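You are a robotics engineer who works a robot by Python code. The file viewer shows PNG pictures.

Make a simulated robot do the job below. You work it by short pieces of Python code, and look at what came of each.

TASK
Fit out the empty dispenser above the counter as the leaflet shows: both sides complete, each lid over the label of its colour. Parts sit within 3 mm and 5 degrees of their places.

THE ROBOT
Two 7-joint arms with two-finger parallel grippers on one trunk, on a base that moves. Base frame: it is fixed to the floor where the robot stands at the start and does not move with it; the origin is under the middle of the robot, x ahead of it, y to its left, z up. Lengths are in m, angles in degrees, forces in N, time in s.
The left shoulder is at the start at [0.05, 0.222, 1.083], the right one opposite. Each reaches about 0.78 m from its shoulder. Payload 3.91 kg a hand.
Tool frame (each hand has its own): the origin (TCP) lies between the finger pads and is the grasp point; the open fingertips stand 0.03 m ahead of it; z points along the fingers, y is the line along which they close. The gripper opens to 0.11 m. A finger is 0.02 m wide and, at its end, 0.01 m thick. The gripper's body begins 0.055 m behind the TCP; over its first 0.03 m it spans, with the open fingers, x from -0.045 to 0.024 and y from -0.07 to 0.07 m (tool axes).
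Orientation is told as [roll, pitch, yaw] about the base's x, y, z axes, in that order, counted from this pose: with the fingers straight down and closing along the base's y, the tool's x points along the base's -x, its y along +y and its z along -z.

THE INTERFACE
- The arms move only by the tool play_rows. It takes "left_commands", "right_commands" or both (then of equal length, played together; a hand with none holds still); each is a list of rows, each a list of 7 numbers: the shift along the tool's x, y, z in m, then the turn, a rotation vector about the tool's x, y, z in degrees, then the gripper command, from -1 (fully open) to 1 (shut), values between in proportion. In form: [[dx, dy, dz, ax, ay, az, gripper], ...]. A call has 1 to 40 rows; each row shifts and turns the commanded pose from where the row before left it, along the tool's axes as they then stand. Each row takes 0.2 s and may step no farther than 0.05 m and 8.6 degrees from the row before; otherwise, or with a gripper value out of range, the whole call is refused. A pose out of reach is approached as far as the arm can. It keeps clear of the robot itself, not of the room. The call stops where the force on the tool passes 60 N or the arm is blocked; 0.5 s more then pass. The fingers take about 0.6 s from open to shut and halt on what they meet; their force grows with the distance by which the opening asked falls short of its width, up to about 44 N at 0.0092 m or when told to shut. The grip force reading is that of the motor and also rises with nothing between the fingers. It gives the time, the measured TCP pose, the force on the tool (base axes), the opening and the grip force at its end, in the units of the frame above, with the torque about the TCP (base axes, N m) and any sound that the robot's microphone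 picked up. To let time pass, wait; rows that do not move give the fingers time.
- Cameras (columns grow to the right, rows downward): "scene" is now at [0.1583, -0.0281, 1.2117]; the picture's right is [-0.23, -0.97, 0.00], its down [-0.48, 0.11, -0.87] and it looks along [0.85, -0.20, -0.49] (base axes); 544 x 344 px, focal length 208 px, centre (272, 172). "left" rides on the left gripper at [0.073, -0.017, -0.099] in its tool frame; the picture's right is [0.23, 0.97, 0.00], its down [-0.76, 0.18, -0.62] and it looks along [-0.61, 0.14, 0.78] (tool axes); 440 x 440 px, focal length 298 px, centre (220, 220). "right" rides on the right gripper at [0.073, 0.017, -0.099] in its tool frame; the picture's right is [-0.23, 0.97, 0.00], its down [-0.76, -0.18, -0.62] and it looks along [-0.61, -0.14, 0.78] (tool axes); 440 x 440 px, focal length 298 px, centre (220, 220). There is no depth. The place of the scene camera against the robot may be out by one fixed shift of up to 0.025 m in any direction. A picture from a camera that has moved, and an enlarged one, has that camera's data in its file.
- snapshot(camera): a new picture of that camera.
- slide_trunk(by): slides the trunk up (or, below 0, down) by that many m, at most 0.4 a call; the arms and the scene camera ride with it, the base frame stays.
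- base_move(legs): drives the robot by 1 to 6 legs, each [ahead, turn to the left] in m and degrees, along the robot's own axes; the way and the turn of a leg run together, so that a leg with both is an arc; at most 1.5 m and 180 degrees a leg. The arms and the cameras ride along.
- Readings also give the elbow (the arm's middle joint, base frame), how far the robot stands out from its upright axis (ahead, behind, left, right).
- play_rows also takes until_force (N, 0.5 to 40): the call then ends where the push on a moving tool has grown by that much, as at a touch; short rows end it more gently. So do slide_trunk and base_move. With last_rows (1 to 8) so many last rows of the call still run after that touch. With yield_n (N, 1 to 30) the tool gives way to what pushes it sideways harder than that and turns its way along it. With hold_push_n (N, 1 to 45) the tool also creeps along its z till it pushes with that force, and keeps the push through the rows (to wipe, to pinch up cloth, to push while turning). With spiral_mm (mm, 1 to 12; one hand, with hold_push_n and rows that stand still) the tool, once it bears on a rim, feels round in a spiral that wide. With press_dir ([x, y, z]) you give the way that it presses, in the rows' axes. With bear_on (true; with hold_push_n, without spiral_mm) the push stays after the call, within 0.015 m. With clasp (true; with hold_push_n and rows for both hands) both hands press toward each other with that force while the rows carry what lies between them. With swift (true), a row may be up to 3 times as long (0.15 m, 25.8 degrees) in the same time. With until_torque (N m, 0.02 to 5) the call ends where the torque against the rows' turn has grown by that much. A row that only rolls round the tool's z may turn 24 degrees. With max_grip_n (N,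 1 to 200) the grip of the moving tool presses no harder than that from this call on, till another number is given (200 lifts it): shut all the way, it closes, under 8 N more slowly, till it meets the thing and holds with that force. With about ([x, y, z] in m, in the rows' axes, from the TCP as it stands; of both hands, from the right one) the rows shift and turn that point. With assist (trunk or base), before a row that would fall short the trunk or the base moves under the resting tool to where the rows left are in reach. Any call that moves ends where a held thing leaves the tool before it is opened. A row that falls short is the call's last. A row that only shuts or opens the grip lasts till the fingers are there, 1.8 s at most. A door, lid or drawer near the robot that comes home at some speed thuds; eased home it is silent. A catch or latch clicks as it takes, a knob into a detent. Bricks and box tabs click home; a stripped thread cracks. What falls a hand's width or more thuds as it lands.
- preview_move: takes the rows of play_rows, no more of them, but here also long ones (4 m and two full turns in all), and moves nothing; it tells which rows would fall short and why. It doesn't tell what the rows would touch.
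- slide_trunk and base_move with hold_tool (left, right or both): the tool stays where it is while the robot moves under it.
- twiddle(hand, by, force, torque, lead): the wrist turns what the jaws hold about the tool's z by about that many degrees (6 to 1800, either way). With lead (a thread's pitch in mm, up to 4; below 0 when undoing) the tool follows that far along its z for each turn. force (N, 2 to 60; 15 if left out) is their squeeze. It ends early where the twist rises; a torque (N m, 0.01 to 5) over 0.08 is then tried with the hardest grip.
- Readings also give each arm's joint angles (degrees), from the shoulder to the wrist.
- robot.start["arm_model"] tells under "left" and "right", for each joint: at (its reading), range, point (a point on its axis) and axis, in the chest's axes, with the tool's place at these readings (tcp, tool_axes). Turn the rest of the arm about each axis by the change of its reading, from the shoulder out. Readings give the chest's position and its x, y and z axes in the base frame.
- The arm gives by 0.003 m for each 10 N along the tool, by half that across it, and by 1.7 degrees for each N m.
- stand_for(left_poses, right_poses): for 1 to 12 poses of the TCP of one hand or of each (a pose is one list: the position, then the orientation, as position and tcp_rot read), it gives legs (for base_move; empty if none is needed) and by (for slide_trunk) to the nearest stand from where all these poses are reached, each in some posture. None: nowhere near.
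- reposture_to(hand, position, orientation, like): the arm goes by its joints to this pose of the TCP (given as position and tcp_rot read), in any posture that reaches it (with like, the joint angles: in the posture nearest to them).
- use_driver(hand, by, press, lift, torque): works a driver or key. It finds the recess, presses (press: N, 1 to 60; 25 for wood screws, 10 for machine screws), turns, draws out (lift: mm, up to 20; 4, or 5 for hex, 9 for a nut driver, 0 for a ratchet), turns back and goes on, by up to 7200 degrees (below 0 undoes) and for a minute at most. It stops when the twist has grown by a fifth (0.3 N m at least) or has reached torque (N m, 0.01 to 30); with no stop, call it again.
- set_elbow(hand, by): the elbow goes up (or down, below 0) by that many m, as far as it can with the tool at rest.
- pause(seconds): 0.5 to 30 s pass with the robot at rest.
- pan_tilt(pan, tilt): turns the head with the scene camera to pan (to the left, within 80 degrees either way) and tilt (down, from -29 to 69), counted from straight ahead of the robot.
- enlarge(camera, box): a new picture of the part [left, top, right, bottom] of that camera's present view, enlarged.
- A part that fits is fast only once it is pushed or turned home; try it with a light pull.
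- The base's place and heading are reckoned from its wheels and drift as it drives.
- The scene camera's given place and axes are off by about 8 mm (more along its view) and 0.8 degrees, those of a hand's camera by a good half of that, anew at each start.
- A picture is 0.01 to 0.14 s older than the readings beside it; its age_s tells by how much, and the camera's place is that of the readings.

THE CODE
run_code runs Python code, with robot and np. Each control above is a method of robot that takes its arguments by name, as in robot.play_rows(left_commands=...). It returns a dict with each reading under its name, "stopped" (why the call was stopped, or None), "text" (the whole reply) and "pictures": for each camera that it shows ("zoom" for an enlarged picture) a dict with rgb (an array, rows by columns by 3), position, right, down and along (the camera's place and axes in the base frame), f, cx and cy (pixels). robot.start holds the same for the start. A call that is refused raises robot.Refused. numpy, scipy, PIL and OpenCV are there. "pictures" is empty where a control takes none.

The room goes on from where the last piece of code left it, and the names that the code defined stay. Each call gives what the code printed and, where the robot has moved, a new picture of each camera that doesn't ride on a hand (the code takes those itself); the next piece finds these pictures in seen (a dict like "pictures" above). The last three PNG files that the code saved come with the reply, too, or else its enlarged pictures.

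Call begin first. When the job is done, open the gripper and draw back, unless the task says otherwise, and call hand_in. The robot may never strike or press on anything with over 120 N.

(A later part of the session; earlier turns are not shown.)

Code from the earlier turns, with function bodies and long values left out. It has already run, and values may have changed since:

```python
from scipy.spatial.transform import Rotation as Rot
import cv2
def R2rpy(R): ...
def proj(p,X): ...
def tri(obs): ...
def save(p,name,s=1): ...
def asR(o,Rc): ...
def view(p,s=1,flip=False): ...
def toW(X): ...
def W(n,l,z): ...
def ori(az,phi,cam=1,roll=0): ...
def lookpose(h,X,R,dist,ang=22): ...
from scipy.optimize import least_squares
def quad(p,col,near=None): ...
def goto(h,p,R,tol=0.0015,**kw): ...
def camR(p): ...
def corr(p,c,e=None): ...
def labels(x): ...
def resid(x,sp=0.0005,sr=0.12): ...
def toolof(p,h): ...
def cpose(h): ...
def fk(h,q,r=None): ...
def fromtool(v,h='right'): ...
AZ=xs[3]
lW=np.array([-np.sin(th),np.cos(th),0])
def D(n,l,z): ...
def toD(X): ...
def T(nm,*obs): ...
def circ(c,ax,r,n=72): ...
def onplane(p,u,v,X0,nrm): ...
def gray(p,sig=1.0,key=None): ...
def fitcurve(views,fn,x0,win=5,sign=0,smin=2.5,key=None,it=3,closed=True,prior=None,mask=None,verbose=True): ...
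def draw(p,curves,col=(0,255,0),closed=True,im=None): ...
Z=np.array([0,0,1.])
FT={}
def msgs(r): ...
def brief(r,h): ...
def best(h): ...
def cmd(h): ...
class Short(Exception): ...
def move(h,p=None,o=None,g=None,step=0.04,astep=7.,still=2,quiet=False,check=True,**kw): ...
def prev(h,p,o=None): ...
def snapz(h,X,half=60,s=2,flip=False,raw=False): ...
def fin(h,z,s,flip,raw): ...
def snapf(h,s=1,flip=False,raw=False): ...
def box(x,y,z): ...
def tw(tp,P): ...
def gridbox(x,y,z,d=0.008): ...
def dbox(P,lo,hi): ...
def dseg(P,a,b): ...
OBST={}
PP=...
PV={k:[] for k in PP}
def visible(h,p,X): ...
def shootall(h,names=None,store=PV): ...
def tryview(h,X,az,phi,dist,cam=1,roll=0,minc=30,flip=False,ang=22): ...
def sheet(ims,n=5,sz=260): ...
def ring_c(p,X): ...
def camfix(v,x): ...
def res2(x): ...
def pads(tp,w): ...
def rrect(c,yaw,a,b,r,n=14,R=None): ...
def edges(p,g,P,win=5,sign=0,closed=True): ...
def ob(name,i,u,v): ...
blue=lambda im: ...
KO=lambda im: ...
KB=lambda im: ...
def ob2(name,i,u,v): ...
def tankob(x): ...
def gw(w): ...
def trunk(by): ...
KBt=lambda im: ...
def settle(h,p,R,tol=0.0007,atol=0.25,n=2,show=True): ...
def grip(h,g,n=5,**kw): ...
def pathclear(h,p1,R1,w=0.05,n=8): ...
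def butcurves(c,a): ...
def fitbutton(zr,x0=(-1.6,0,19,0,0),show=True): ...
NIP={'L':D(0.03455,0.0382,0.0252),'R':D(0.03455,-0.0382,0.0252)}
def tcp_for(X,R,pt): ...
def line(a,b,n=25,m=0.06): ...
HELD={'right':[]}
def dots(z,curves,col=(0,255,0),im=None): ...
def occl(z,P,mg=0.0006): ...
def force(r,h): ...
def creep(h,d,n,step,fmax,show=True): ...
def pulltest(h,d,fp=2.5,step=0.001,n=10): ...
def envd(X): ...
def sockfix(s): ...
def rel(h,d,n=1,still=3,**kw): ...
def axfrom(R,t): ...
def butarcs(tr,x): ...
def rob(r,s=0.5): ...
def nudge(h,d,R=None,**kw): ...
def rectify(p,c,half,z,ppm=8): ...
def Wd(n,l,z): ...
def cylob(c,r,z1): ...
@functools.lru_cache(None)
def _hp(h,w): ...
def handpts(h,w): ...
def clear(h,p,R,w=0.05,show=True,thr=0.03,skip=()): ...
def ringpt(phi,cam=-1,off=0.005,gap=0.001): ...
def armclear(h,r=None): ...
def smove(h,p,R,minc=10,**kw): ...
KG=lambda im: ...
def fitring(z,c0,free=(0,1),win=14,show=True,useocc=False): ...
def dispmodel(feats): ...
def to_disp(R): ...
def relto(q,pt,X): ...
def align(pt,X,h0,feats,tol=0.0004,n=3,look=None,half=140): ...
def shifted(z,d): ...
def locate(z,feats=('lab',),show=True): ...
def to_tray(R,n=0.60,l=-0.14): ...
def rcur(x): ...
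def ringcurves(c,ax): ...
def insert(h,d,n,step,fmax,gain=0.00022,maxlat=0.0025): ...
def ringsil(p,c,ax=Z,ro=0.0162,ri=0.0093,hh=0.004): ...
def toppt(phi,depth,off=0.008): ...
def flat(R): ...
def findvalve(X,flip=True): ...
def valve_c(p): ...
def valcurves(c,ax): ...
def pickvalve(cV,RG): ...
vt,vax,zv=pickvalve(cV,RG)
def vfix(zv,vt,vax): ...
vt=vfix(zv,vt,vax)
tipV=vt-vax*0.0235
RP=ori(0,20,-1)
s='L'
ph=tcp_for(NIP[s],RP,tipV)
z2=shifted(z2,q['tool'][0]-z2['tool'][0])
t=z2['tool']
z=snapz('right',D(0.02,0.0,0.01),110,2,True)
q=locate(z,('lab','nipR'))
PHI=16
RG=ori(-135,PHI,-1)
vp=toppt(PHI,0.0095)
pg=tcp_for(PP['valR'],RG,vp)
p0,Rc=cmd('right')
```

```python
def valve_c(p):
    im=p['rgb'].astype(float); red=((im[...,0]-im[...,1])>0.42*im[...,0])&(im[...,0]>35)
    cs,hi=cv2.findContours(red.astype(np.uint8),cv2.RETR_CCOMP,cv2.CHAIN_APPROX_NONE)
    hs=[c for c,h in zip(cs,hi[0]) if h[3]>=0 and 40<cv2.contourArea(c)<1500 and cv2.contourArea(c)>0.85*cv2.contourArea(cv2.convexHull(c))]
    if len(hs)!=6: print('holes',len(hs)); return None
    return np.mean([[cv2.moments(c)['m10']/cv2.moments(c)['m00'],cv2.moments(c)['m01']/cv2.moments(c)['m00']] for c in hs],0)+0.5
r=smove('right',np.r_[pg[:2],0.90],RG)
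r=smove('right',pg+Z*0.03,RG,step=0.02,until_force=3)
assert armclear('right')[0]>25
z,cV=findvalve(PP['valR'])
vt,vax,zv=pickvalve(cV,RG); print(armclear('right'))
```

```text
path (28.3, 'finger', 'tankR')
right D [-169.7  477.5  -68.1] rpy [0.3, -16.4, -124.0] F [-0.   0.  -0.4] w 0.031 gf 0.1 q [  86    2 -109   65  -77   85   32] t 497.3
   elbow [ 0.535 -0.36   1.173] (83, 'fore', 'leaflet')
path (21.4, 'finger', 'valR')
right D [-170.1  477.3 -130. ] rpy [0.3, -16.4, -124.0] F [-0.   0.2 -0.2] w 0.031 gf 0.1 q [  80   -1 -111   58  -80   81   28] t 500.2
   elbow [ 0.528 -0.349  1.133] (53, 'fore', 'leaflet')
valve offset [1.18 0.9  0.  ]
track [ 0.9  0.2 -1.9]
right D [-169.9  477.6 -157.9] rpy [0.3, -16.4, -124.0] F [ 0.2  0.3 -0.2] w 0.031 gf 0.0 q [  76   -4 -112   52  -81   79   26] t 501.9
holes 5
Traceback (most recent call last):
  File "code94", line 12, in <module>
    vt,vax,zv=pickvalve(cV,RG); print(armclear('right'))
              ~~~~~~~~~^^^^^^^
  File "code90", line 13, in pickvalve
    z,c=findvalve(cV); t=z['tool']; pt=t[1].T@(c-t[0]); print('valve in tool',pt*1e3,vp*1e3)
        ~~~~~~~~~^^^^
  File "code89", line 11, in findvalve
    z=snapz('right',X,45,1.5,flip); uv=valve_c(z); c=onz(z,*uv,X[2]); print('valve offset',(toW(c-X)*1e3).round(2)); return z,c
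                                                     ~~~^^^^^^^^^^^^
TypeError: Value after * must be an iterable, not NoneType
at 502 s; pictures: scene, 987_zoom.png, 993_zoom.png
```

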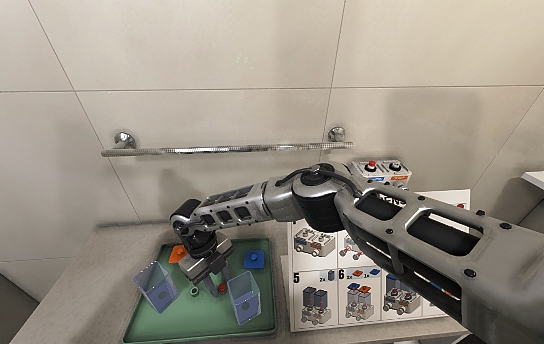

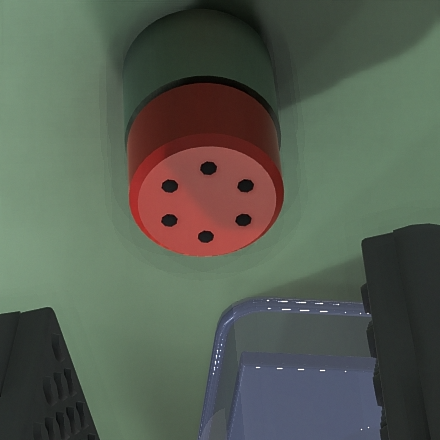

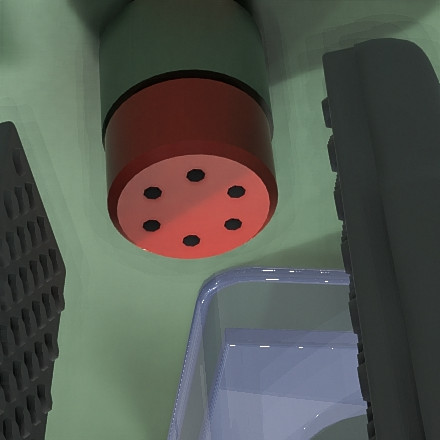

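```python
def valve_c(p):
    im=p['rgb'].astype(float)
    for thr in (0.42,0.3,0.22,0.5):
        red=((im[...,0]-im[...,1])>thr*im[...,0])&(im[...,0]>35)
        cs,hi=cv2.findContours(red.astype(np.uint8),cv2.RETR_CCOMP,cv2.CHAIN_APPROX_NONE)
        hs=[c for c,h in zip(cs,hi[0]) if h[3]>=0 and 60<cv2.contourArea(c)<1500 and cv2.contourArea(c)>0.85*cv2.contourArea(cv2.convexHull(c))]
        if len(hs)==6: return np.mean([[cv2.moments(c)['m10']/cv2.moments(c)['m00'],cv2.moments(c)['m01']/cv2.moments(c)['m00']] for c in hs],0)+0.5
    print('holes',len(hs)); return None
z,c=findvalve(cV); t=z['tool']; pt=t[1].T@(c-t[0]); print('valve in tool',pt*1e3,vp*1e3)
if np.linalg.norm(pt-vp)>0.0009:
    assert np.linalg.norm(pt-vp)<0.004
    nudge('right',t[1]@(pt-vp),quiet=True,still=3); z,c=findvalve(cV); t=z['tool']; pt=t[1].T@(c-t[0]); print('valve in tool',pt*1e3)
vt=pt; vax=t[1].T@Z
r=grip('right',1,8,max_grip_n=25); assert 0.013<r['right_grip_width']<0.019
r=nudge('right',Z*0.018,step=0.004,until_force=8); assert not r['stopped']
r=nudge('right',Z*0.02,step=0.01,quiet=True)
zv=snapz('right',tw(best('right'),vt-vax*0.008),45,2,True); t=zv['tool']
save(draw(zv,valcurves(tw(t,vt),t[1]@vax)),'a.png'); print(vfix(zv,vt,vax)*1e3)
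```

```text
valve offset [-0.99 -0.6   0.  ]
valve in tool [-1.8048  0.1652 24.1196] [-0.3086 -0.     23.0731]
valve offset [-0.76 -0.12  0.  ]
valve in tool [ 0.1218 -0.2849 22.7182]
right D [-170.3  477.5 -157.4] rpy [0.3, -16.4, -124.0] F [-0.  -0.3  0.1] w 0.0168 gf 21.7 q [  76   -3 -113   53  -81   79   26] t 505.3
right D [-171.7  476.2 -139.6] rpy [0.2, -16.4, -124.0] F [ 0.5 -0.   0.4] w 0.0168 gf 21.9 q [  78   -2 -112   57  -80   80   28] t 506.9
[ 0.491   0.0675 22.6117]
at 508 s; pictures: scene, a.png
```

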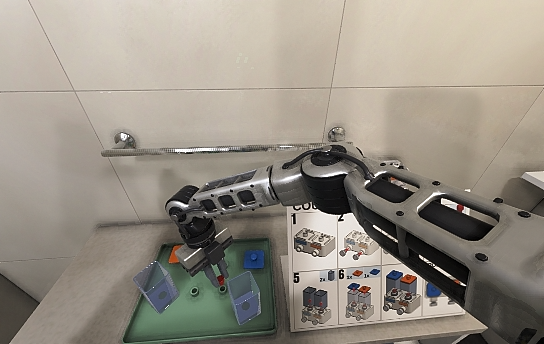

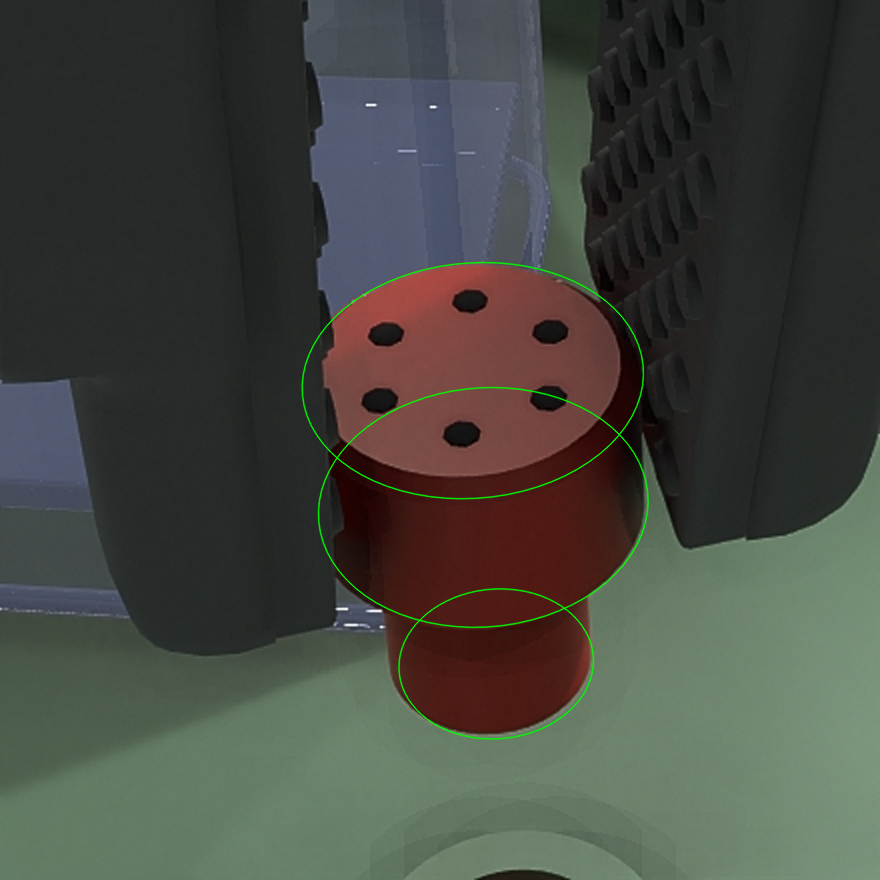

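```python
vt=vfix(zv,vt,vax); tipV=vt-vax*0.0235+[0,0.0002,0]
HELD['right']=[(vt-vax*0.0105,vax,0.009,0.0105),(tipV,vax,0.006,0.014)]
OBST['valR']=cylob(PP['valR'],0.01,0.778)
RP=ori(-5,16.3,-1); print(toW(RP@vax))
p0,Rc=cmd('right')
r=smove('right',np.r_[p0[:2],0.93],Rc,quiet=True)
r=smove('right',W(0.56,-0.15,1.02),Rc,quiet=True)
r=smove('right',W(0.56,-0.18,1.11),ori(-80,5,-1),quiet=True)
r=smove('right',W(0.66,-0.45,1.16),RP,quiet=True)
s='R'; ph=tcp_for(NIP[s],RP,tipV)
r=smove('right',ph+Z*0.07,RP)
r=smove('right',ph+Z*0.009,RP,step=0.02,until_force=4)
q,e=align(tipV,NIP[s],0.003,('lab','nipR'),n=3,tol=0.0005)
save(dots(q,q['model']),'a.png')
```

```text
[0.0004 0.004  1.    ]
path (24.3, 'finger', 'tankR')
   elbow [ 0.538 -0.365  1.195] (92, 'fore', 'rail')
path (46.2, 'finger', 'tankR')
   elbow [ 0.539 -0.39   1.245] (141, 'fore', 'rail')
path (62.2, 'cam', 'rail')
   elbow [ 0.535 -0.447  1.282] (210, 'fore', 'leaflet')
path (73.7, 'finger', 'leaflet')
   elbow [ 0.449 -0.664  1.25 ] (165, 'fore', 'wall')
path (19.7, 'body', 'wall')
right D [ 28.8 -36.6 139.7] rpy [0.0, -16.4, 6.1] F [ 0.8 -0.4  0. ] w 0.0168 gf 21.7 q [ 104   69  -92   65  -95   87 -165] t 517.6
   elbow [ 0.436 -0.678  1.224] (55, 'fore', 'wall')
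path (19.7, 'body', 'wall')
right D [ 30.5 -36.3  80.1] rpy [0.1, -16.3, 6.0] F [ 0.2 -0.1 -0.2] w 0.0168 gf 21.4 q [ 101   71  -99   68  -92   77 -163] t 520.6
   elbow [ 0.429 -0.686  1.215] (54, 'fore', 'wall')
coarse [ 0.7  0.  -0.7] locate [-0.02 -0.18  0.03] [-0.03  0.    0.05] n 133 med 0.14
 off [2.68 1.73 8.39]
coarse [1.6 0.4 0.4] locate [ 0.39 -0.02 -0.57] [-0.01  0.    0.04] n 138 med 0.12
 off [-0.47 -0.32  3.49]
coarse [1.7 0.6 0.5] locate [ 0.13  0.28 -0.11] [-0.01  0.    0.04] n 136 med 0.15
 off [ 0.59 -0.32  3.25]
at 523 s; pictures: scene, a.png
```

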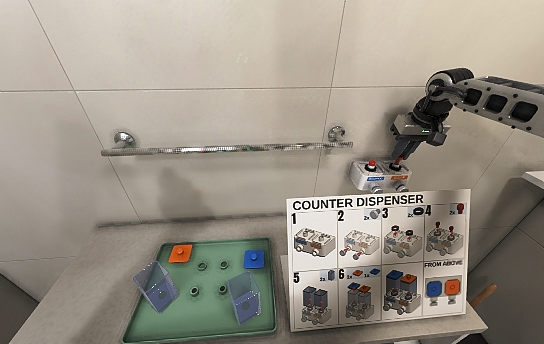

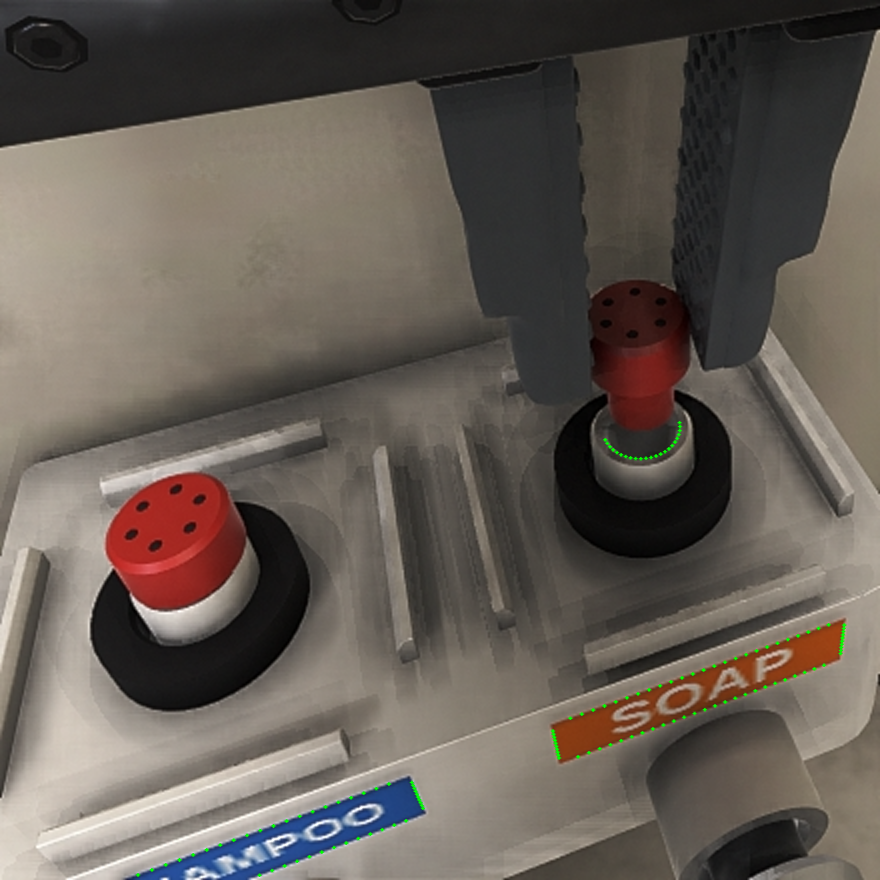

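```python
r=nudge('right',W(-e[0]*0.6,-e[1]*0.6,0),quiet=True)
r=insert('right',-Z,18,0.0015,9)
z=snapz('right',D(0.01,0.0,0.01),140,2,True); q=locate(z,('lab',)); e=relto(q,vt,NIP[s]); print(e*1e3)
assert abs(e[2]-0.011)<0.0012
r=creep('right',Z,1,0.0035,99)
r=grip('right',gw(0.031),5)
r=nudge('right',Z*0.03,step=0.006,until_force=6)
HELD['right']=[]
r=nudge('right',Z*0.03+lW*0.02,step=0.015,quiet=True,g=gw(0.08))
z=snapz('right',D(0.02,0.0,0.01),110,2,True); q=locate(z,('lab',))
save(draw(q,valcurves(NIP['L']+Z*0.011,Z)[:2]+valcurves(NIP['R']+Z*0.011,Z)[:2]),'a.png')
```

```text
1.5 [ 26.5 -39.3  72.1] F [ 0.2 -0.1 -0.1] T [-0.02 -0.05  0.01] 0.0168 []
3.0 [ 26.9 -38.5  71.6] F [-0.1 -0.3 -0. ] T [-0.01 -0.02  0.  ] 0.0168 []
4.5 [ 26.5 -39.   68.6] F [ 0.1 -0.1 -0.2] T [-0.01  0.01  0.01] 0.0168 []
6.0 [ 26.2 -37.7  67.6] F [-0.1  0.1  0.1] T [ 0.02  0.01 -0.02] 0.0168 []
7.5 [ 28.4 -38.6  67. ] F [-0.4  0.2  0.3] T [-0.01  0.02  0.01] 0.0168 []
9.0 [ 25.8 -38.7  64.8] F [ 0.3  0.  -0.1] T [-0.01 -0.03  0.03] 0.0168 []
10.5 [ 25.8 -38.5  63.2] F [ 0.1  0.3 -0.1] T [0.   0.01 0.01] 0.0168 []
12.0 [ 26.6 -37.9  62.8] F [0.1 0.1 0.1] T [-0.03 -0.01  0.05] 0.0168 []
13.5 [ 26.8 -38.8  60.9] F [0.2 0.1 0.3] T [0.01 0.02 0.  ] 0.0168 []
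15.0 [ 26.8 -38.2  58. ] F [-0.1 -0.1  0.4] T [-0.03  0.02  0.03] 0.0168 []
16.5 [ 26.7 -38.2  58. ] F [ 0.4 -0.8  2.2] T [-0.01 -0.01  0.04] 0.0168 []
18.0 [ 26.6 -38.1  58. ] F [ 0.2 -1.1  5.8] T [-0.04 -0.    0.  ] 0.0168 []
19.5 [ 26.6 -38.1  58. ] F [ 0.  -1.3  7.4] T [-0.03 -0.03  0.01] 0.0168 []
21.0 [ 26.6 -38.2  57.9] F [-0.5 -0.  10.4] T [-0.03 -0.    0.01] 0.0168 []
side shift [ 0.1 -0.5  0. ]
coarse [1.3 0.2 0. ] locate [-0.09  0.3   0.45] [-0.03  0.01  0.09] n 133 med 0.1
[-0.4378 -0.0837 11.5104]
3.5 [ 26.7 -38.3  57.9] F [0.4 1.  4.8] T [ 0.04 -0.1   0.02] 0.0168 []
right D [ 26.3 -38.2  58. ] rpy [0.1, -16.6, 6.1] F [ 0.1 -0.2  0.1] w 0.0316 gf 0.0 q [  98   72  -99   69  -92   74 -162] t 539.4
right D [ 26.4 -39.6  85.9] rpy [0.1, -16.6, 6.1] F [-0.   0.2  0.1] w 0.0316 gf 0.0 q [ 101   72  -98   68  -93   78 -163] t 541.1
coarse [1.4 0.5 0. ] locate [-0.08 -0.26 -0.01] [-0.01  0.    0.04] n 91 med 0.15
at 543 s; pictures: scene, a.png
```

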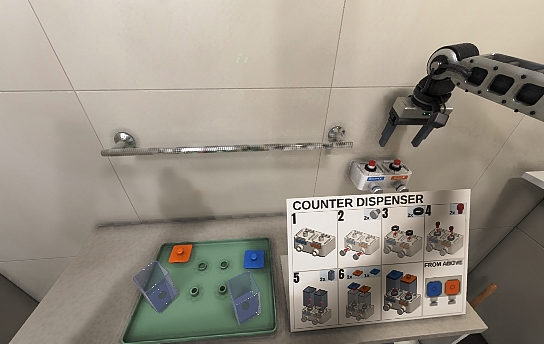

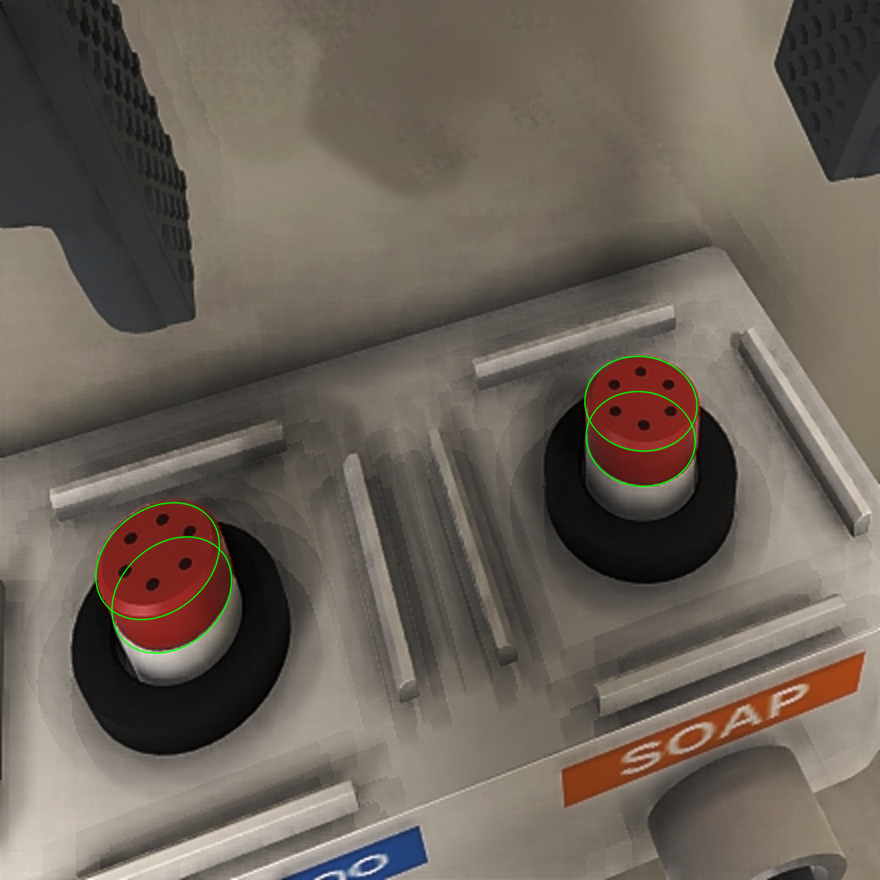

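```python
k=880/660
for nm,obs in (('tankL',[(3,390,1020),(7,1081,945),(0,412,348)]),('tankR',[(0,178,445),(1,804,361),(4,851,1214)])):
    X,res=tri([ob(nm,*o) for o in obs]); x=fitcurve(PV[nm],lambda x:circ(x[:3],Z,x[3]),np.r_[X,0.0105],win=6,sign=1,key=blue,smin=1.5)
    print(nm,'hole rel rim',toW(x[:3]-FT[nm][:3])*1e3,'r',x[3]*1e3)
PHI=18; kp=toppt(PHI,0.022,off=0.007)
print(kp)
for nm,az in (('tankR',FT['tankR'][3]+180),('tankL',FT['tankL'][3]-90)):
    R=ori(az,PHI,-1); print(nm,az,end=' '); clear('right',tcp_for(FT[nm][:3]+Z*0.0007,R,kp),R,0.072)
for s in 'LR':
    R=ori(0,PHI,-1); p=tcp_for(NIP[s]+Z*0.086,R,kp); clear('right',p,R,0.064); prev('right',p+Z*0.035,R)
```

```text
pts 492 med res 0.56
tankL hole rel rim [  0.0335  -0.1049 -88.0038] r 9.77235062980078
  pts 297 med res 0.67
tankR hole rel rim [  0.0392   0.0003 -88.4208] r 9.761124970880372
[-0.0035  0.      0.0112]
tankR 24.314417255487342 [(7.5, 'finger', 'tankR'), (27.6, 'finger', 'leaflet')]
tankL 50.53996377750198 [(7.5, 'finger', 'tankL')]
[(25.5, 'body', 'wall')]
every row is in reach
[(25.5, 'body', 'wall')]
every row is in reach
at 543 s; pictures: scene
```

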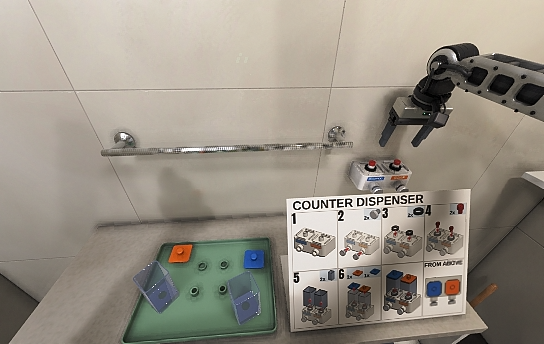

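```python
PHI=15; kp=toppt(PHI,0.022,off=0.007)
nm='tankR'; RG=ori(FT[nm][3]+180,PHI,-1); top=FT[nm][:3].copy(); pg=tcp_for(top,RG,kp)
p0,Rc=cmd('right'); r=smove('right',p0+Z*0.05,Rc,quiet=True,g=gw(0.074))
r=smove('right',W(0.64,-0.45,1.16),ori(0,15,-1),quiet=True)
r=smove('right',W(0.54,-0.18,1.12),RG,quiet=True)
r=smove('right',pg+Z*0.11,RG)
r=smove('right',pg+Z*0.04,RG,step=0.02,until_force=3)
def findtank(x0,zs,fixz=True,win=14):
    pr=np.array([0.003,0.003,0.0005,2])*0.5
    x=fitcurve(zs,lambda x:rrect(x[:3],x[3],0.0545,0.0545,0.0061),x0[:4],win=win,sign=('r',9),key=blue,smin=3,prior=pr,mask=lambda v,P:occl(v,P))
    print('tank offset',(toW(x[:3]-x0[:3])*1e3).round(2),round(x[3]-x0[3],2)); return x
z=snapz('right',top-Z*0.01,110,2,True); xk=findtank(FT[nm],[z]); save(draw(z,[rrect(xk[:3],xk[3],0.0545,0.0545,0.0061)]),'a.png')
```

```text
path (22.2, 'body', 'wall')
   elbow [ 0.442 -0.672  1.242] (56, 'fore', 'wall')
path (22.2, 'body', 'wall')
   elbow [ 0.438 -0.675  1.247] (181, 'fore', 'wall')
path (79.3, 'finger', 'leaflet')
   elbow [ 0.531 -0.483  1.29 ] (216, 'fore', 'leaflet')
path (50.7, 'finger', 'leaflet')
right D [-223.4  411.7   14.4] rpy [-0.1, -15.1, 35.5] F [ 0.3  0.1 -0.4] w 0.0744 gf 0.0 q [  97   28 -103  122 -105   77  -93] t 550.1
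   elbow [ 0.544 -0.498  1.226] (151, 'fore', 'leaflet')
path (19.0, 'finger', 'tankR')
right D [-223.9  410.7  -55.2] rpy [-0.2, -15.0, 35.5] F [ 0.3  0.1 -0. ] w 0.0744 gf 0.1 q [  89   26 -110  119 -116   72  -90] t 553.5
   elbow [ 0.547 -0.487  1.186] (111, 'fore', 'leaflet')
  pts 67 med res 0.2
tank offset [-0.37  0.45  0.21] -0.07
at 554 s; pictures: scene, a.png
```

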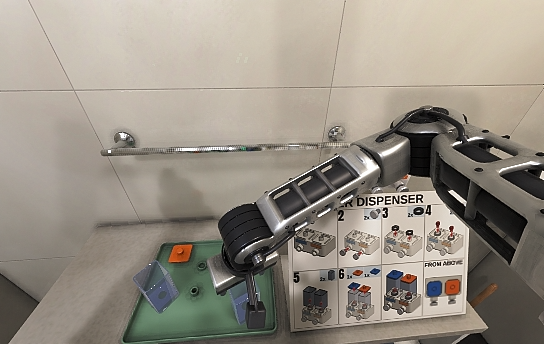

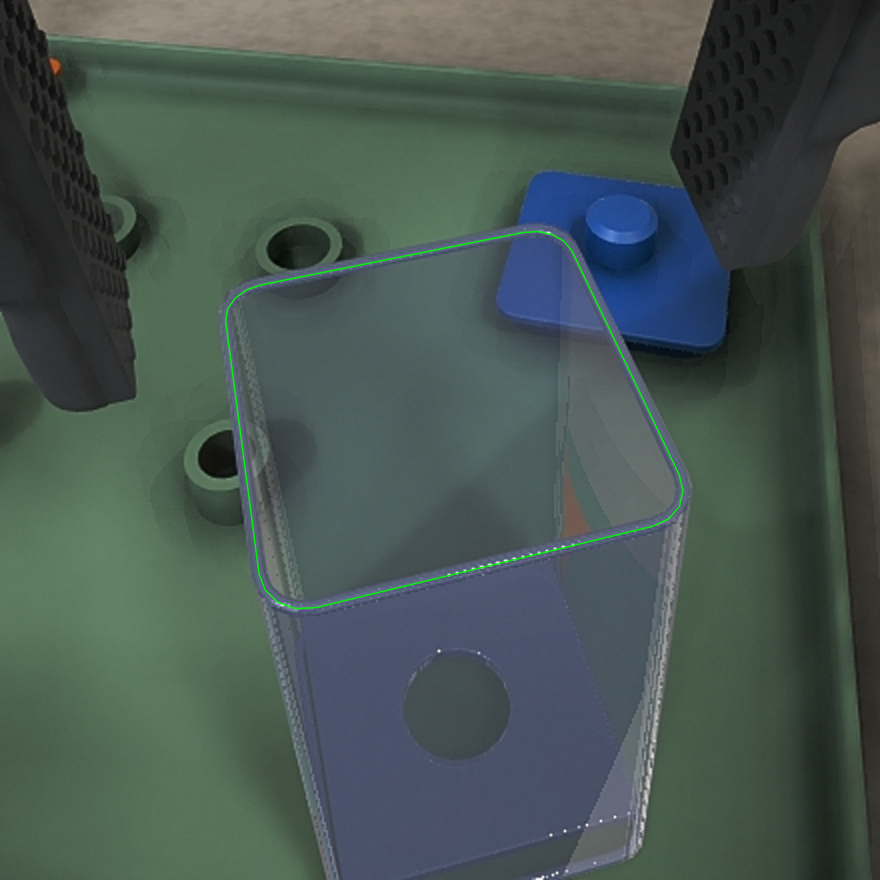

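```python
def tankgeo(t,x):
    """x: rim centre in tool axes (mm), turn against the nominal (rotation vector, tool axes, degrees)"""
    M=t[1]@Rot.from_rotvec(x[3:6],degrees=True).as_matrix()@MT; c=tw(t,np.array(x[:3])/1e3)
    rim=c+rrect([0,0,0],-AZ,0.0545,0.0545,0.0061)@M.T
    hole=c+(circ([0,0,-0.0882],Z,0.00977,48))@M.T
    return rim,hole,c,M
def fittank(z,x0,show=True):
    t=z['tool']; g=gray(z,1.0,blue); x=np.array(x0,float)
    for w in (12,6,4):
        rim,hole,_,_=tankgeo(t,x); E=[edges(z,g,rim,w,('r',9)),edges(z,g,hole,w,1)]; oks=[(E[0][2]>3)&occl(z,rim),(E[1][2]>1.0)]
        def data(x): return np.concatenate([((proj(z,P)-e[0])*e[1]).sum(1)[ok] for P,e,ok in zip(tankgeo(t,x)[:2],E,oks)])
        s=least_squares(lambda x:np.r_[rob(data(x),w/4),(x-x0)/[1,1,0.7,1,1,1]],x); x=s.x
    if show: print('tank in tool',x.round(2),[o.sum() for o in oks],np.median(np.abs(data(x))).round(2))
    return x
def picktank(nm,xk,RG):
    global MT
    e=best('right')[0]-cmd('right')[0]; print('track',(toW(e)*1e3).round(1))
    pg=tcp_for(xk[:3],RG,kp)-e*0.7
    r=move('right',pg,RG,step=0.01,until_force=3); assert not r['stopped']
    r=grip('right',1,8,max_grip_n=28); assert 0.052<r['right_grip_width']<0.058
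    OBST.pop(nm)
    r=nudge('right',Z*0.03,step=0.006,until_force=8); assert not r['stopped']
    MT=ori(-AZ,PHI,-1).T
    z=snapz('right',tw(best('right'),kp+MT@[0,0,-0.028]),125,2,True); x=fittank(z,np.r_[kp*1e3,0,0,0])
    save(draw(z,tankgeo(z['tool'],x)[:2]),'a.png'); return x
xt=picktank(nm,xk,RG)
```

```text
track [0.6 0.9 0.3]
right D [-223.9  409.1  -95.8] rpy [-0.2, -15.0, 35.5] F [ 0.1 -0.5  0. ] w 0.0744 gf 0.1 q [  84   25 -113  116 -122   70  -89] t 555.7
right D [-223.8  409.3  -95.6] rpy [-0.1, -15.1, 35.5] F [0.  0.1 0. ] w 0.0549 gf 26.0 q [  84   25 -113  116 -122   70  -89] t 558.3
right D [-225.2  411.2  -65.8] rpy [-0.1, -15.0, 35.5] F [-0.  0. -0.] w 0.0549 gf 26.4 q [  88   26 -110  118 -118   72  -90] t 560.1
tank in tool [-2.51  0.09 10.35  0.17  0.05  0.04] [np.int64(55), np.int64(36)] 0.33
at 560 s; pictures: scene, a.png
```

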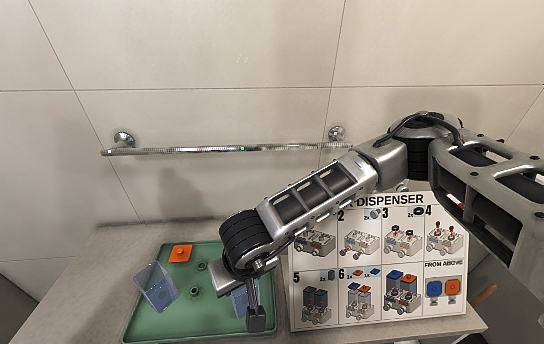

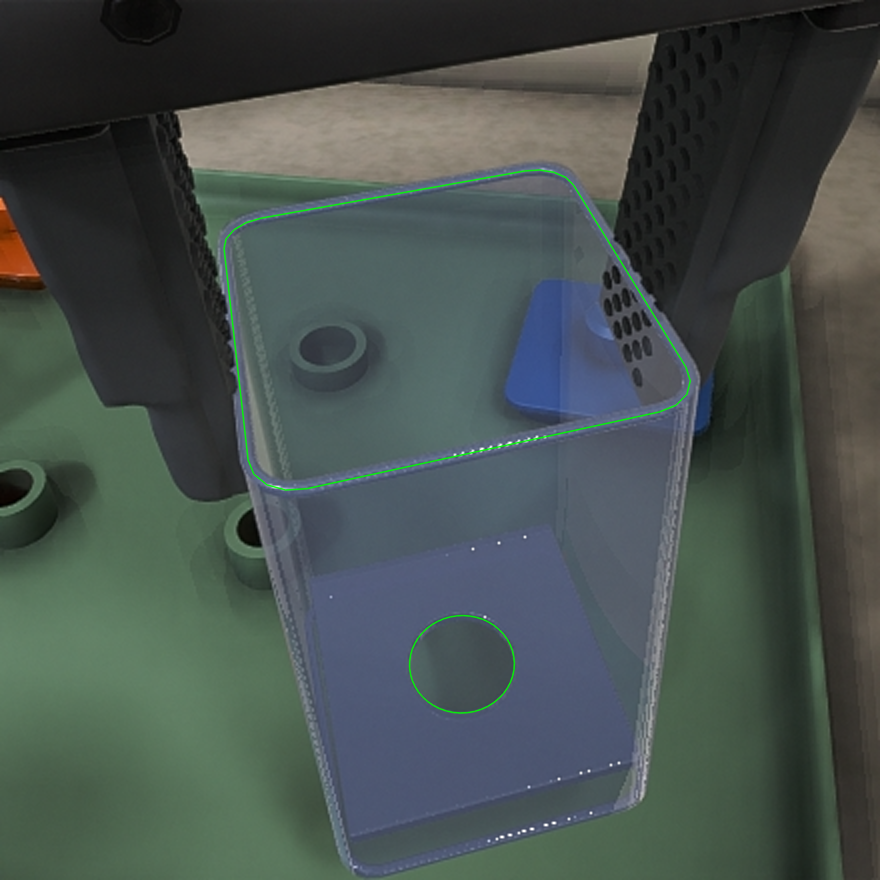

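```python
LOAD={}
def handpts(h,w):
    p=dict(_hp(h,round(w,3)))
    if h in LOAD: p['load']=LOAD[h]
    return p
LOAD['right']=xt[:3]/1e3+gridbox((-0.0285,0.0285),(-0.0285,0.0285),(-0.1,0))@MT.T
OBST['valves']=lambda P: np.minimum(cylob(NIP['L'],0.009,NIP['L'][2]+0.011)(P),cylob(NIP['R'],0.009,NIP['R'][2]+0.011)(P))
def tankpts(x):
    M=Rot.from_rotvec(x[3:6],degrees=True).as_matrix()@MT; c=np.array(x[:3])/1e3
    return c,c+M@[0,0,-0.0992],M
def tankR(x):
    """hand orientation that makes the held tank upright and square to the wall"""
    return Rot.from_euler('z',AZ,degrees=True).as_matrix()@tankpts(x)[2].T
RP=tankR(xt); print(R2rpy(RP)); botT=tankpts(xt)[1]
SEAT={s:NIP[s]-Z*0.014 for s in 'LR'}
p0,Rc=cmd('right')
r=smove('right',W(0.52,-0.17,1.0),Rc,quiet=True)
r=smove('right',W(0.54,-0.18,1.20),ori(10,15,-1),quiet=True)
r=smove('right',W(0.66,-0.55,1.20),RP,quiet=True)
s='L'; pf=tcp_for(SEAT[s],RP,botT)
r=smove('right',pf+Z*0.10,RP)
r=smove('right',pf+Z*0.040,RP,step=0.02,until_force=3)
z=snapz('right',D(0.03,0.01,0.03),100,2,True)
save(draw(z,[circ(NIP[k]+Z*0.011,Z,0.0077) for k in 'LR']+[ringsil(z,NIP[k]-Z*0.010) for k in 'LR']+[tankgeo(z['tool'],xt)[1]]),'a.png')
```

```text
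[  0.1566 -15.0457  11.1119]
path (21.1, 'load', 'rimF')
   elbow [ 0.545 -0.466  1.234] (158, 'fore', 'leaflet')
path (84.5, 'load', 'leaflet')
   elbow [ 0.519 -0.47   1.327] (244, 'fore', 'wall')
path (60.7, 'load', 'rail')
   elbow [ 0.407 -0.698  1.237] (160, 'fore', 'wall')
path (16.8, 'load', 'wall')
right D [ 30.7  37.7 220.3] rpy [0.3, -15.1, 11.4] F [ 1.1 -0.8 -0.4] w 0.0549 gf 26.1 q [ 112   59  -89   63  -94   98 -162] t 566.6
   elbow [ 0.466 -0.642  1.258] (49, 'fore', 'wall')
path (14.2, 'load', 'valves')
right D [ 30.7  39.3 159.4] rpy [0.3, -15.1, 11.4] F [-0.5  0.1 -0.9] w 0.0549 gf 25.9 q [ 105   63  -90   70  -94   91 -159] t 569.5
   elbow [ 0.458 -0.659  1.233] (48, 'fore', 'wall')
at 570 s; pictures: scene, a.png
```

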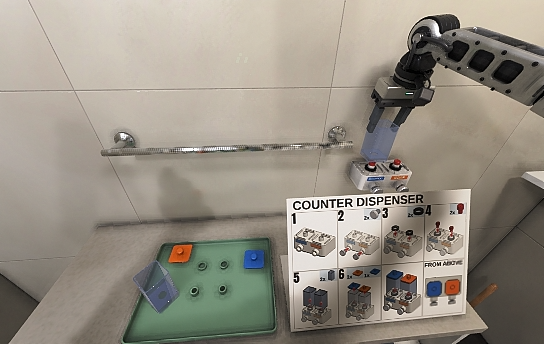

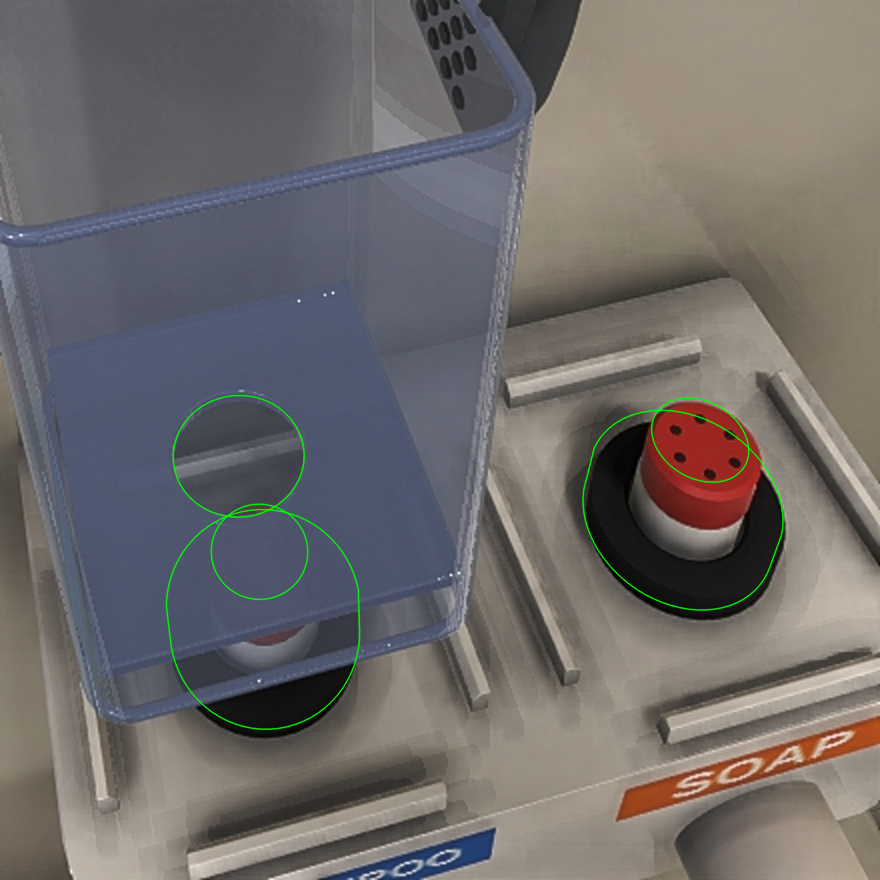

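```python
_dm=dispmodel
CURZ={}
def dispmodel(feats):
    M=_dm(feats)
    for s_ in 'LR':
        if 'ring'+s_ in feats:
            P=ringsil(CURZ['z'],NIP[s_]-Z*0.010); v=CURZ['z']['position']-NIP[s_]; v[2]=0; v/=np.linalg.norm(v); k=((P-NIP[s_])@v>-0.009)
            i=np.argmax(~k); P=np.roll(P,-i,0)[np.roll(k,-i)]; M.append((P,'g',0,False))
        if 'rib'+s_ in feats:
            c=NIP[s_]-Z*0.014
            M.append((line(c+W(0.029,-0.02,0),c+W(0.029,0.02,0)),'g',0,False))
    return M
def tankalign(s,h0,feats,n=3,tol=0.0005):
    global xt
    for i in range(n):
        z=snapz('right',D(0.03,0.01 if s=='L' else -0.01,0.045),140,2,True); CURZ['z']=z
        q=locate(z,feats); z2=snapz('right',tw(z['tool'],kp+MT@[0,0,-0.028]),125,2,True); xt=fittank(z2,xt)
        c,b,M=tankpts(xt); e=relto(q,b,SEAT[s]); rv=Rot.from_matrix(q['tool'][1]@tankR(xt).T).as_rotvec(degrees=True)
        print(' off',(e*1e3).round(2),'turn',toW(rv).round(2))
        if np.hypot(e[0],e[1])<tol and abs(e[2]-h0)<0.0015 and np.linalg.norm(rv)<0.4: break
        assert np.hypot(e[0],e[1])<0.006 and abs(e[2]-h0)<0.02 and np.linalg.norm(rv)<3
        if i<n-1:
            p0,Rc=cmd('right'); R1=Rot.from_rotvec(-rv,degrees=True).as_matrix()@Rc if np.linalg.norm(rv)>0.25 else Rc
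            nudge('right',W(-e[0],-e[1],h0-e[2])+Rc@b-R1@b,R1,step=0.004,quiet=True,still=3,until_force=3)
    return q,e
HELD['right']=[]
q,e=tankalign('L',0.029,('lab','ringR'),n=4)
save(dots(q,q['model']+[tankgeo(q['tool'],xt)[1]]),'a.png')
```

```text
coarse [ 1.4 -0.1  0.2] locate [-0.57  0.45  1.3 ] [-0.    0.    0.04] n 146 med 0.35
tank in tool [-2.52  0.08 10.27  0.13  0.04  0.05] [np.int64(58), np.int64(40)] 0.2
 off [ 2.69  2.24 41.08] turn [ 0.05 -0.05  0.33]
coarse [ 0.2  0.3 -1.5] locate [-0.26  0.28  1.56] [ 0.01  0.   -0.02] n 174 med 0.31
tank in tool [-2.55  0.07 10.35  0.13  0.01  0.05] [np.int64(58), np.int64(41)] 0.25
 off [-0.36  0.2  29.35] turn [ 0.13 -0.08 -0.17]
at 571 s; pictures: scene, a.png
```

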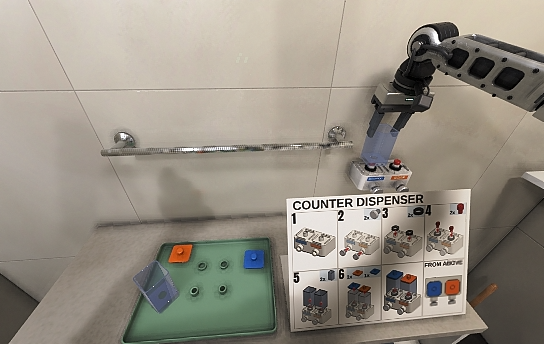

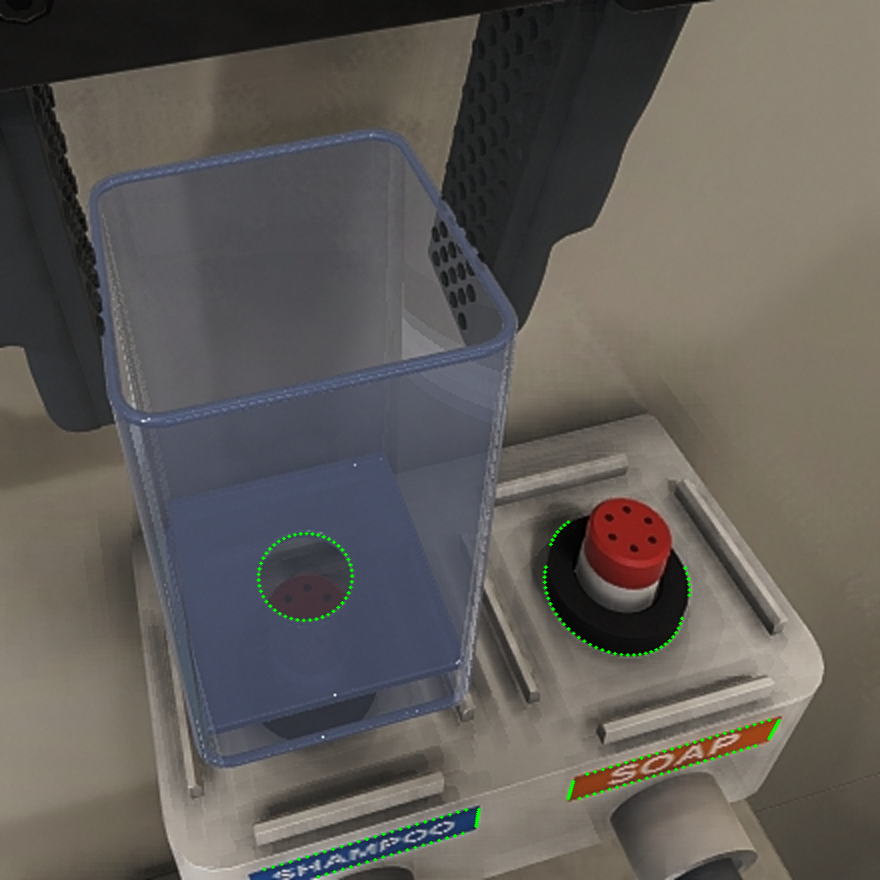

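```python
r=nudge('right',W(-e[0],-e[1],-0.009),step=0.003,quiet=True,still=3,until_force=3)
q,e=tankalign('L',0.020,('lab','ringR'),n=3)
assert np.hypot(e[0],e[1])<0.0008
r=insert('right',-Z,18,0.0015,8)
z=snapz('right',D(0.03,0.01,0.045),140,2,True); CURZ['z']=z; save(z,'a.png'); q=locate(z,('lab','ringR'))
z2=snapz('right',tw(z['tool'],kp+MT@[0,0,-0.028]),125,2,True); xt=fittank(z2,xt); print(relto(q,tankpts(xt)[1],SEAT['L'])*1e3)
```

```text
coarse [ 1.5 -0.4  0.4] locate [-0.23  0.04  0.37] [-0.01 -0.01  0.01] n 187 med 0.29
tank in tool [-2.57  0.08 10.36  0.15  0.01  0.06] [np.int64(58), np.int64(37)] 0.2
 off [ 0.08 -0.12 19.78] turn [ 0.11 -0.04 -0.19]
1.5 [ 29.8  36.5 137.7] F [-0.2  0.2 -0.7] T [ 0.01 -0.    0.02] 0.0549 []
3.0 [ 28.7  37.  135.5] F [ 0.1  0.2 -0.5] T [ 0.01 -0.01 -0.05] 0.0549 []
4.5 [ 28.8  37.2 134.6] F [ 0. -0. -1.] T [ 0.02 -0.01  0.01] 0.0549 []
6.0 [ 29.   37.1 133.2] F [-0.1  0.2 -0.7] T [-0.01 -0.01 -0.03] 0.0549 []
7.5 [ 28.8  36.6 131.2] F [-0.1 -0.  -0.7] T [ 0.02  0.01 -0.03] 0.0549 []
9.0 [ 28.8  36.4 130.8] F [ 0.3  0.1 -0.6] T [ 0.03 -0.02  0.03] 0.0549 []
10.5 [ 28.4  36.7 129.4] F [-0.4  0.1 -0.7] T [0.   0.01 0.01] 0.0549 []
12.0 [ 27.4  36.7 128.5] F [ 0.   0.2 -0.6] T [-0.03 -0.01 -0.01] 0.0549 []
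13.5 [ 27.8  37.5 125.7] F [-0.1 -0.1 -0.2] T [-0.   -0.01  0.  ] 0.0549 []
15.0 [ 29.   37.6 124.3] F [-0.  -0.1 -0.6] T [-0.03  0.03 -0.01] 0.0549 []
16.5 [ 28.4  36.1 123. ] F [ 0.   0.  -0.4] T [-0.01  0.    0.01] 0.0549 []
18.0 [ 28.4  36.1 121.7] F [-0.3  0.3 -0.2] T [-0.05 -0.02 -0.01] 0.0549 []
19.5 [ 27.8  36.5 121.1] F [-0.1  0.1  0.5] T [-0.03 -0.01  0.03] 0.0549 []
21.0 [ 27.1  37.6 120.8] F [-0.8  0.4  3.7] T [-0.06  0.05 -0.03] 0.0549 ['heard: snap']
22.5 [ 27.1  37.6 120.8] F [-1.8  1.4  5.5] T [-0.11  0.12 -0.01] 0.0549 []
24.0 [ 27.   37.6 120.8] F [ 1.5 -0.9  8.7] T [-0.11  0.21  0.03] 0.0549 []
side shift [-0.1  0.1  0. ]
coarse [1.4 0.9 0. ] locate [-0.11 -0.13 -0.2 ] [-0.   -0.01  0.02] n 189 med 0.3
tank in tool [-2.55  0.07 10.32  0.1   0.05  0.02] [np.int64(58), np.int64(30)] 0.21
[-0.6148  0.2579  1.2978]
at 587 s; pictures: scene, a.png
```

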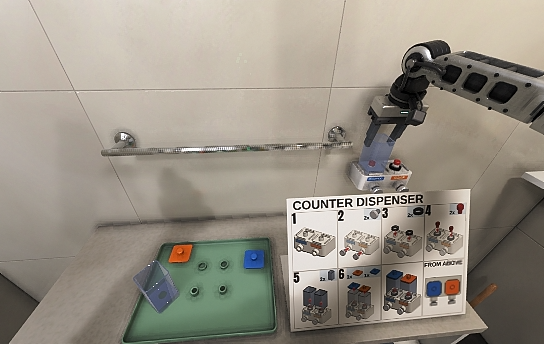

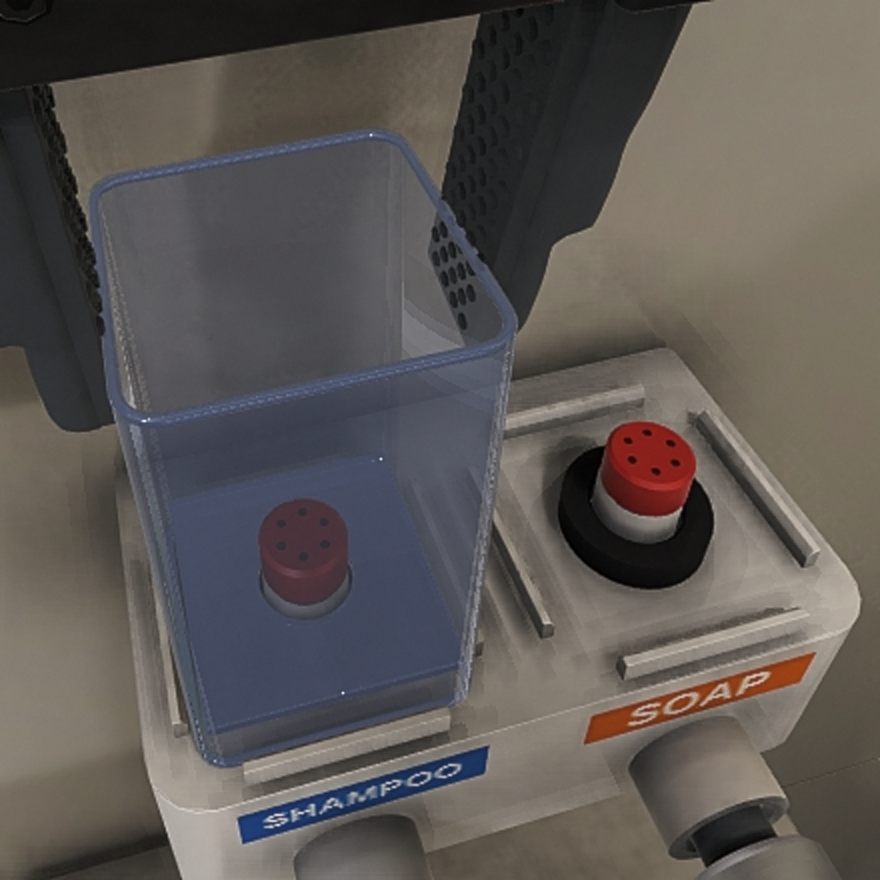

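```python
f=pulltest('right',Z,fp=3.0,step=0.0015,n=8); print(f)
assert f>3
r=creep('right',-Z,1,0.0018,99)
r=grip('right',gw(0.068),5)
LOAD.clear()
r=nudge('right',Z*0.05,step=0.01,until_force=5)
def disptank(s): return np.r_[NIP[s]+Z*0.0855,0,0.0545,0.0545,0.0061]
OBST['dtL']=tankob(disptank('L'))
z=snapz('right',D(0.03,0.01,0.06),130,2,True); CURZ['z']=z; q=locate(z,('lab','ringR'))
xk=findtank(disptank('L'),[q]); save(draw(q,[rrect(xk[:3],xk[3],0.0545,0.0545,0.0061)]),'b.png')
nm='tankL'; RG=ori(FT[nm][3]-90,PHI,-1); top=FT[nm][:3].copy(); pg=tcp_for(top,RG,kp)
r=smove('right',W(0.66,-0.50,1.18),ori(0,15,-1),quiet=True,g=gw(0.074))
r=smove('right',W(0.56,-0.18,1.14),ori(30,15,-1),quiet=True)
r=smove('right',pg+Z*0.11,RG)
r=smove('right',pg+Z*0.04,RG,step=0.02,until_force=3)
z=snapz('right',top-Z*0.01,110,2,True); xk=findtank(FT[nm],[z]); save(draw(z,[rrect(xk[:3],xk[3],0.0545,0.0545,0.0061)]),'a.png')
```

```text
1.5 [ 27.1  37.6 120.8] F [1.  1.1 5.2] T [-0.11  0.11 -0.01] 0.0549 []
1.5 [ 27.1  37.6 120.8] F [0.8 1.  3.3] T [-0.06  0.04 -0.02] 0.0549 []
1.5 [ 27.1  37.6 120.8] F [-0.   2.4  0. ] T [-0.04 -0.   -0.03] 0.0549 []
1.5 [ 27.1  37.6 120.8] F [ 0.1  3.3 -1.8] T [-0.05 -0.02 -0.02] 0.0549 []
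1.5 [ 27.1  37.6 120.8] F [-0.4  3.4 -5. ] T [ 0.   -0.1  -0.02] 0.0549 []
5.02
1.8 [ 27.1  37.6 120.8] F [ 0.2  3.1 -1.8] T [-0.05 -0.03  0.  ] 0.0549 []
right D [ 26.9  36.1 121.1] rpy [0.2, -15.0, 11.0] F [-0.2  0.4 -0.3] w 0.068 gf 0.1 q [ 100   66  -90   74  -94   86 -157] t 594.2
right D [ 27.6  36.8 171.7] rpy [0.2, -15.0, 11.0] F [-0.   0.1 -0.1] w 0.068 gf 0.0 q [ 107   63  -91   70  -93   92 -159] t 596.7
coarse [1.9 0.6 0.7] locate [-0.39 -0.06  0.66] [-0.   -0.02  0.05] n 143 med 0.32
  pts 80 med res 0.29
tank offset [-0.63  0.54  1.82] -0.19
path (22.8, 'body', 'wall')
   elbow [ 0.427 -0.687  1.242] (159, 'fore', 'wall')
path (93.0, 'finger', 'leaflet')
   elbow [ 0.533 -0.489  1.287] (211, 'fore', 'leaflet')
path (87.4, 'finger', 'tankL')
right D [-180.9  616.4   14.1] rpy [0.0, -15.0, 61.7] F [-0.1  0.6 -0.4] w 0.074 gf 0.0 q [  90   -6  -96   71  -98   73 -136] t 602.3
   elbow [ 0.521 -0.322  1.195] (133, 'fore', 'leaflet')
path (19.0, 'finger', 'tankL')
right D [-180.7  614.3  -55.7] rpy [0.0, -15.0, 61.7] F [ 0.3  0.  -0.5] w 0.074 gf 0.1 q [  83   -8 -102   68 -103   66 -136] t 605.7
   elbow [ 0.516 -0.317  1.16 ] (102, 'fore', 'leaflet')
  pts 76 med res 0.19
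tank offset [-0.41 -0.55  0.12] -0.06
at 606 s; pictures: scene, b.png, a.png
```

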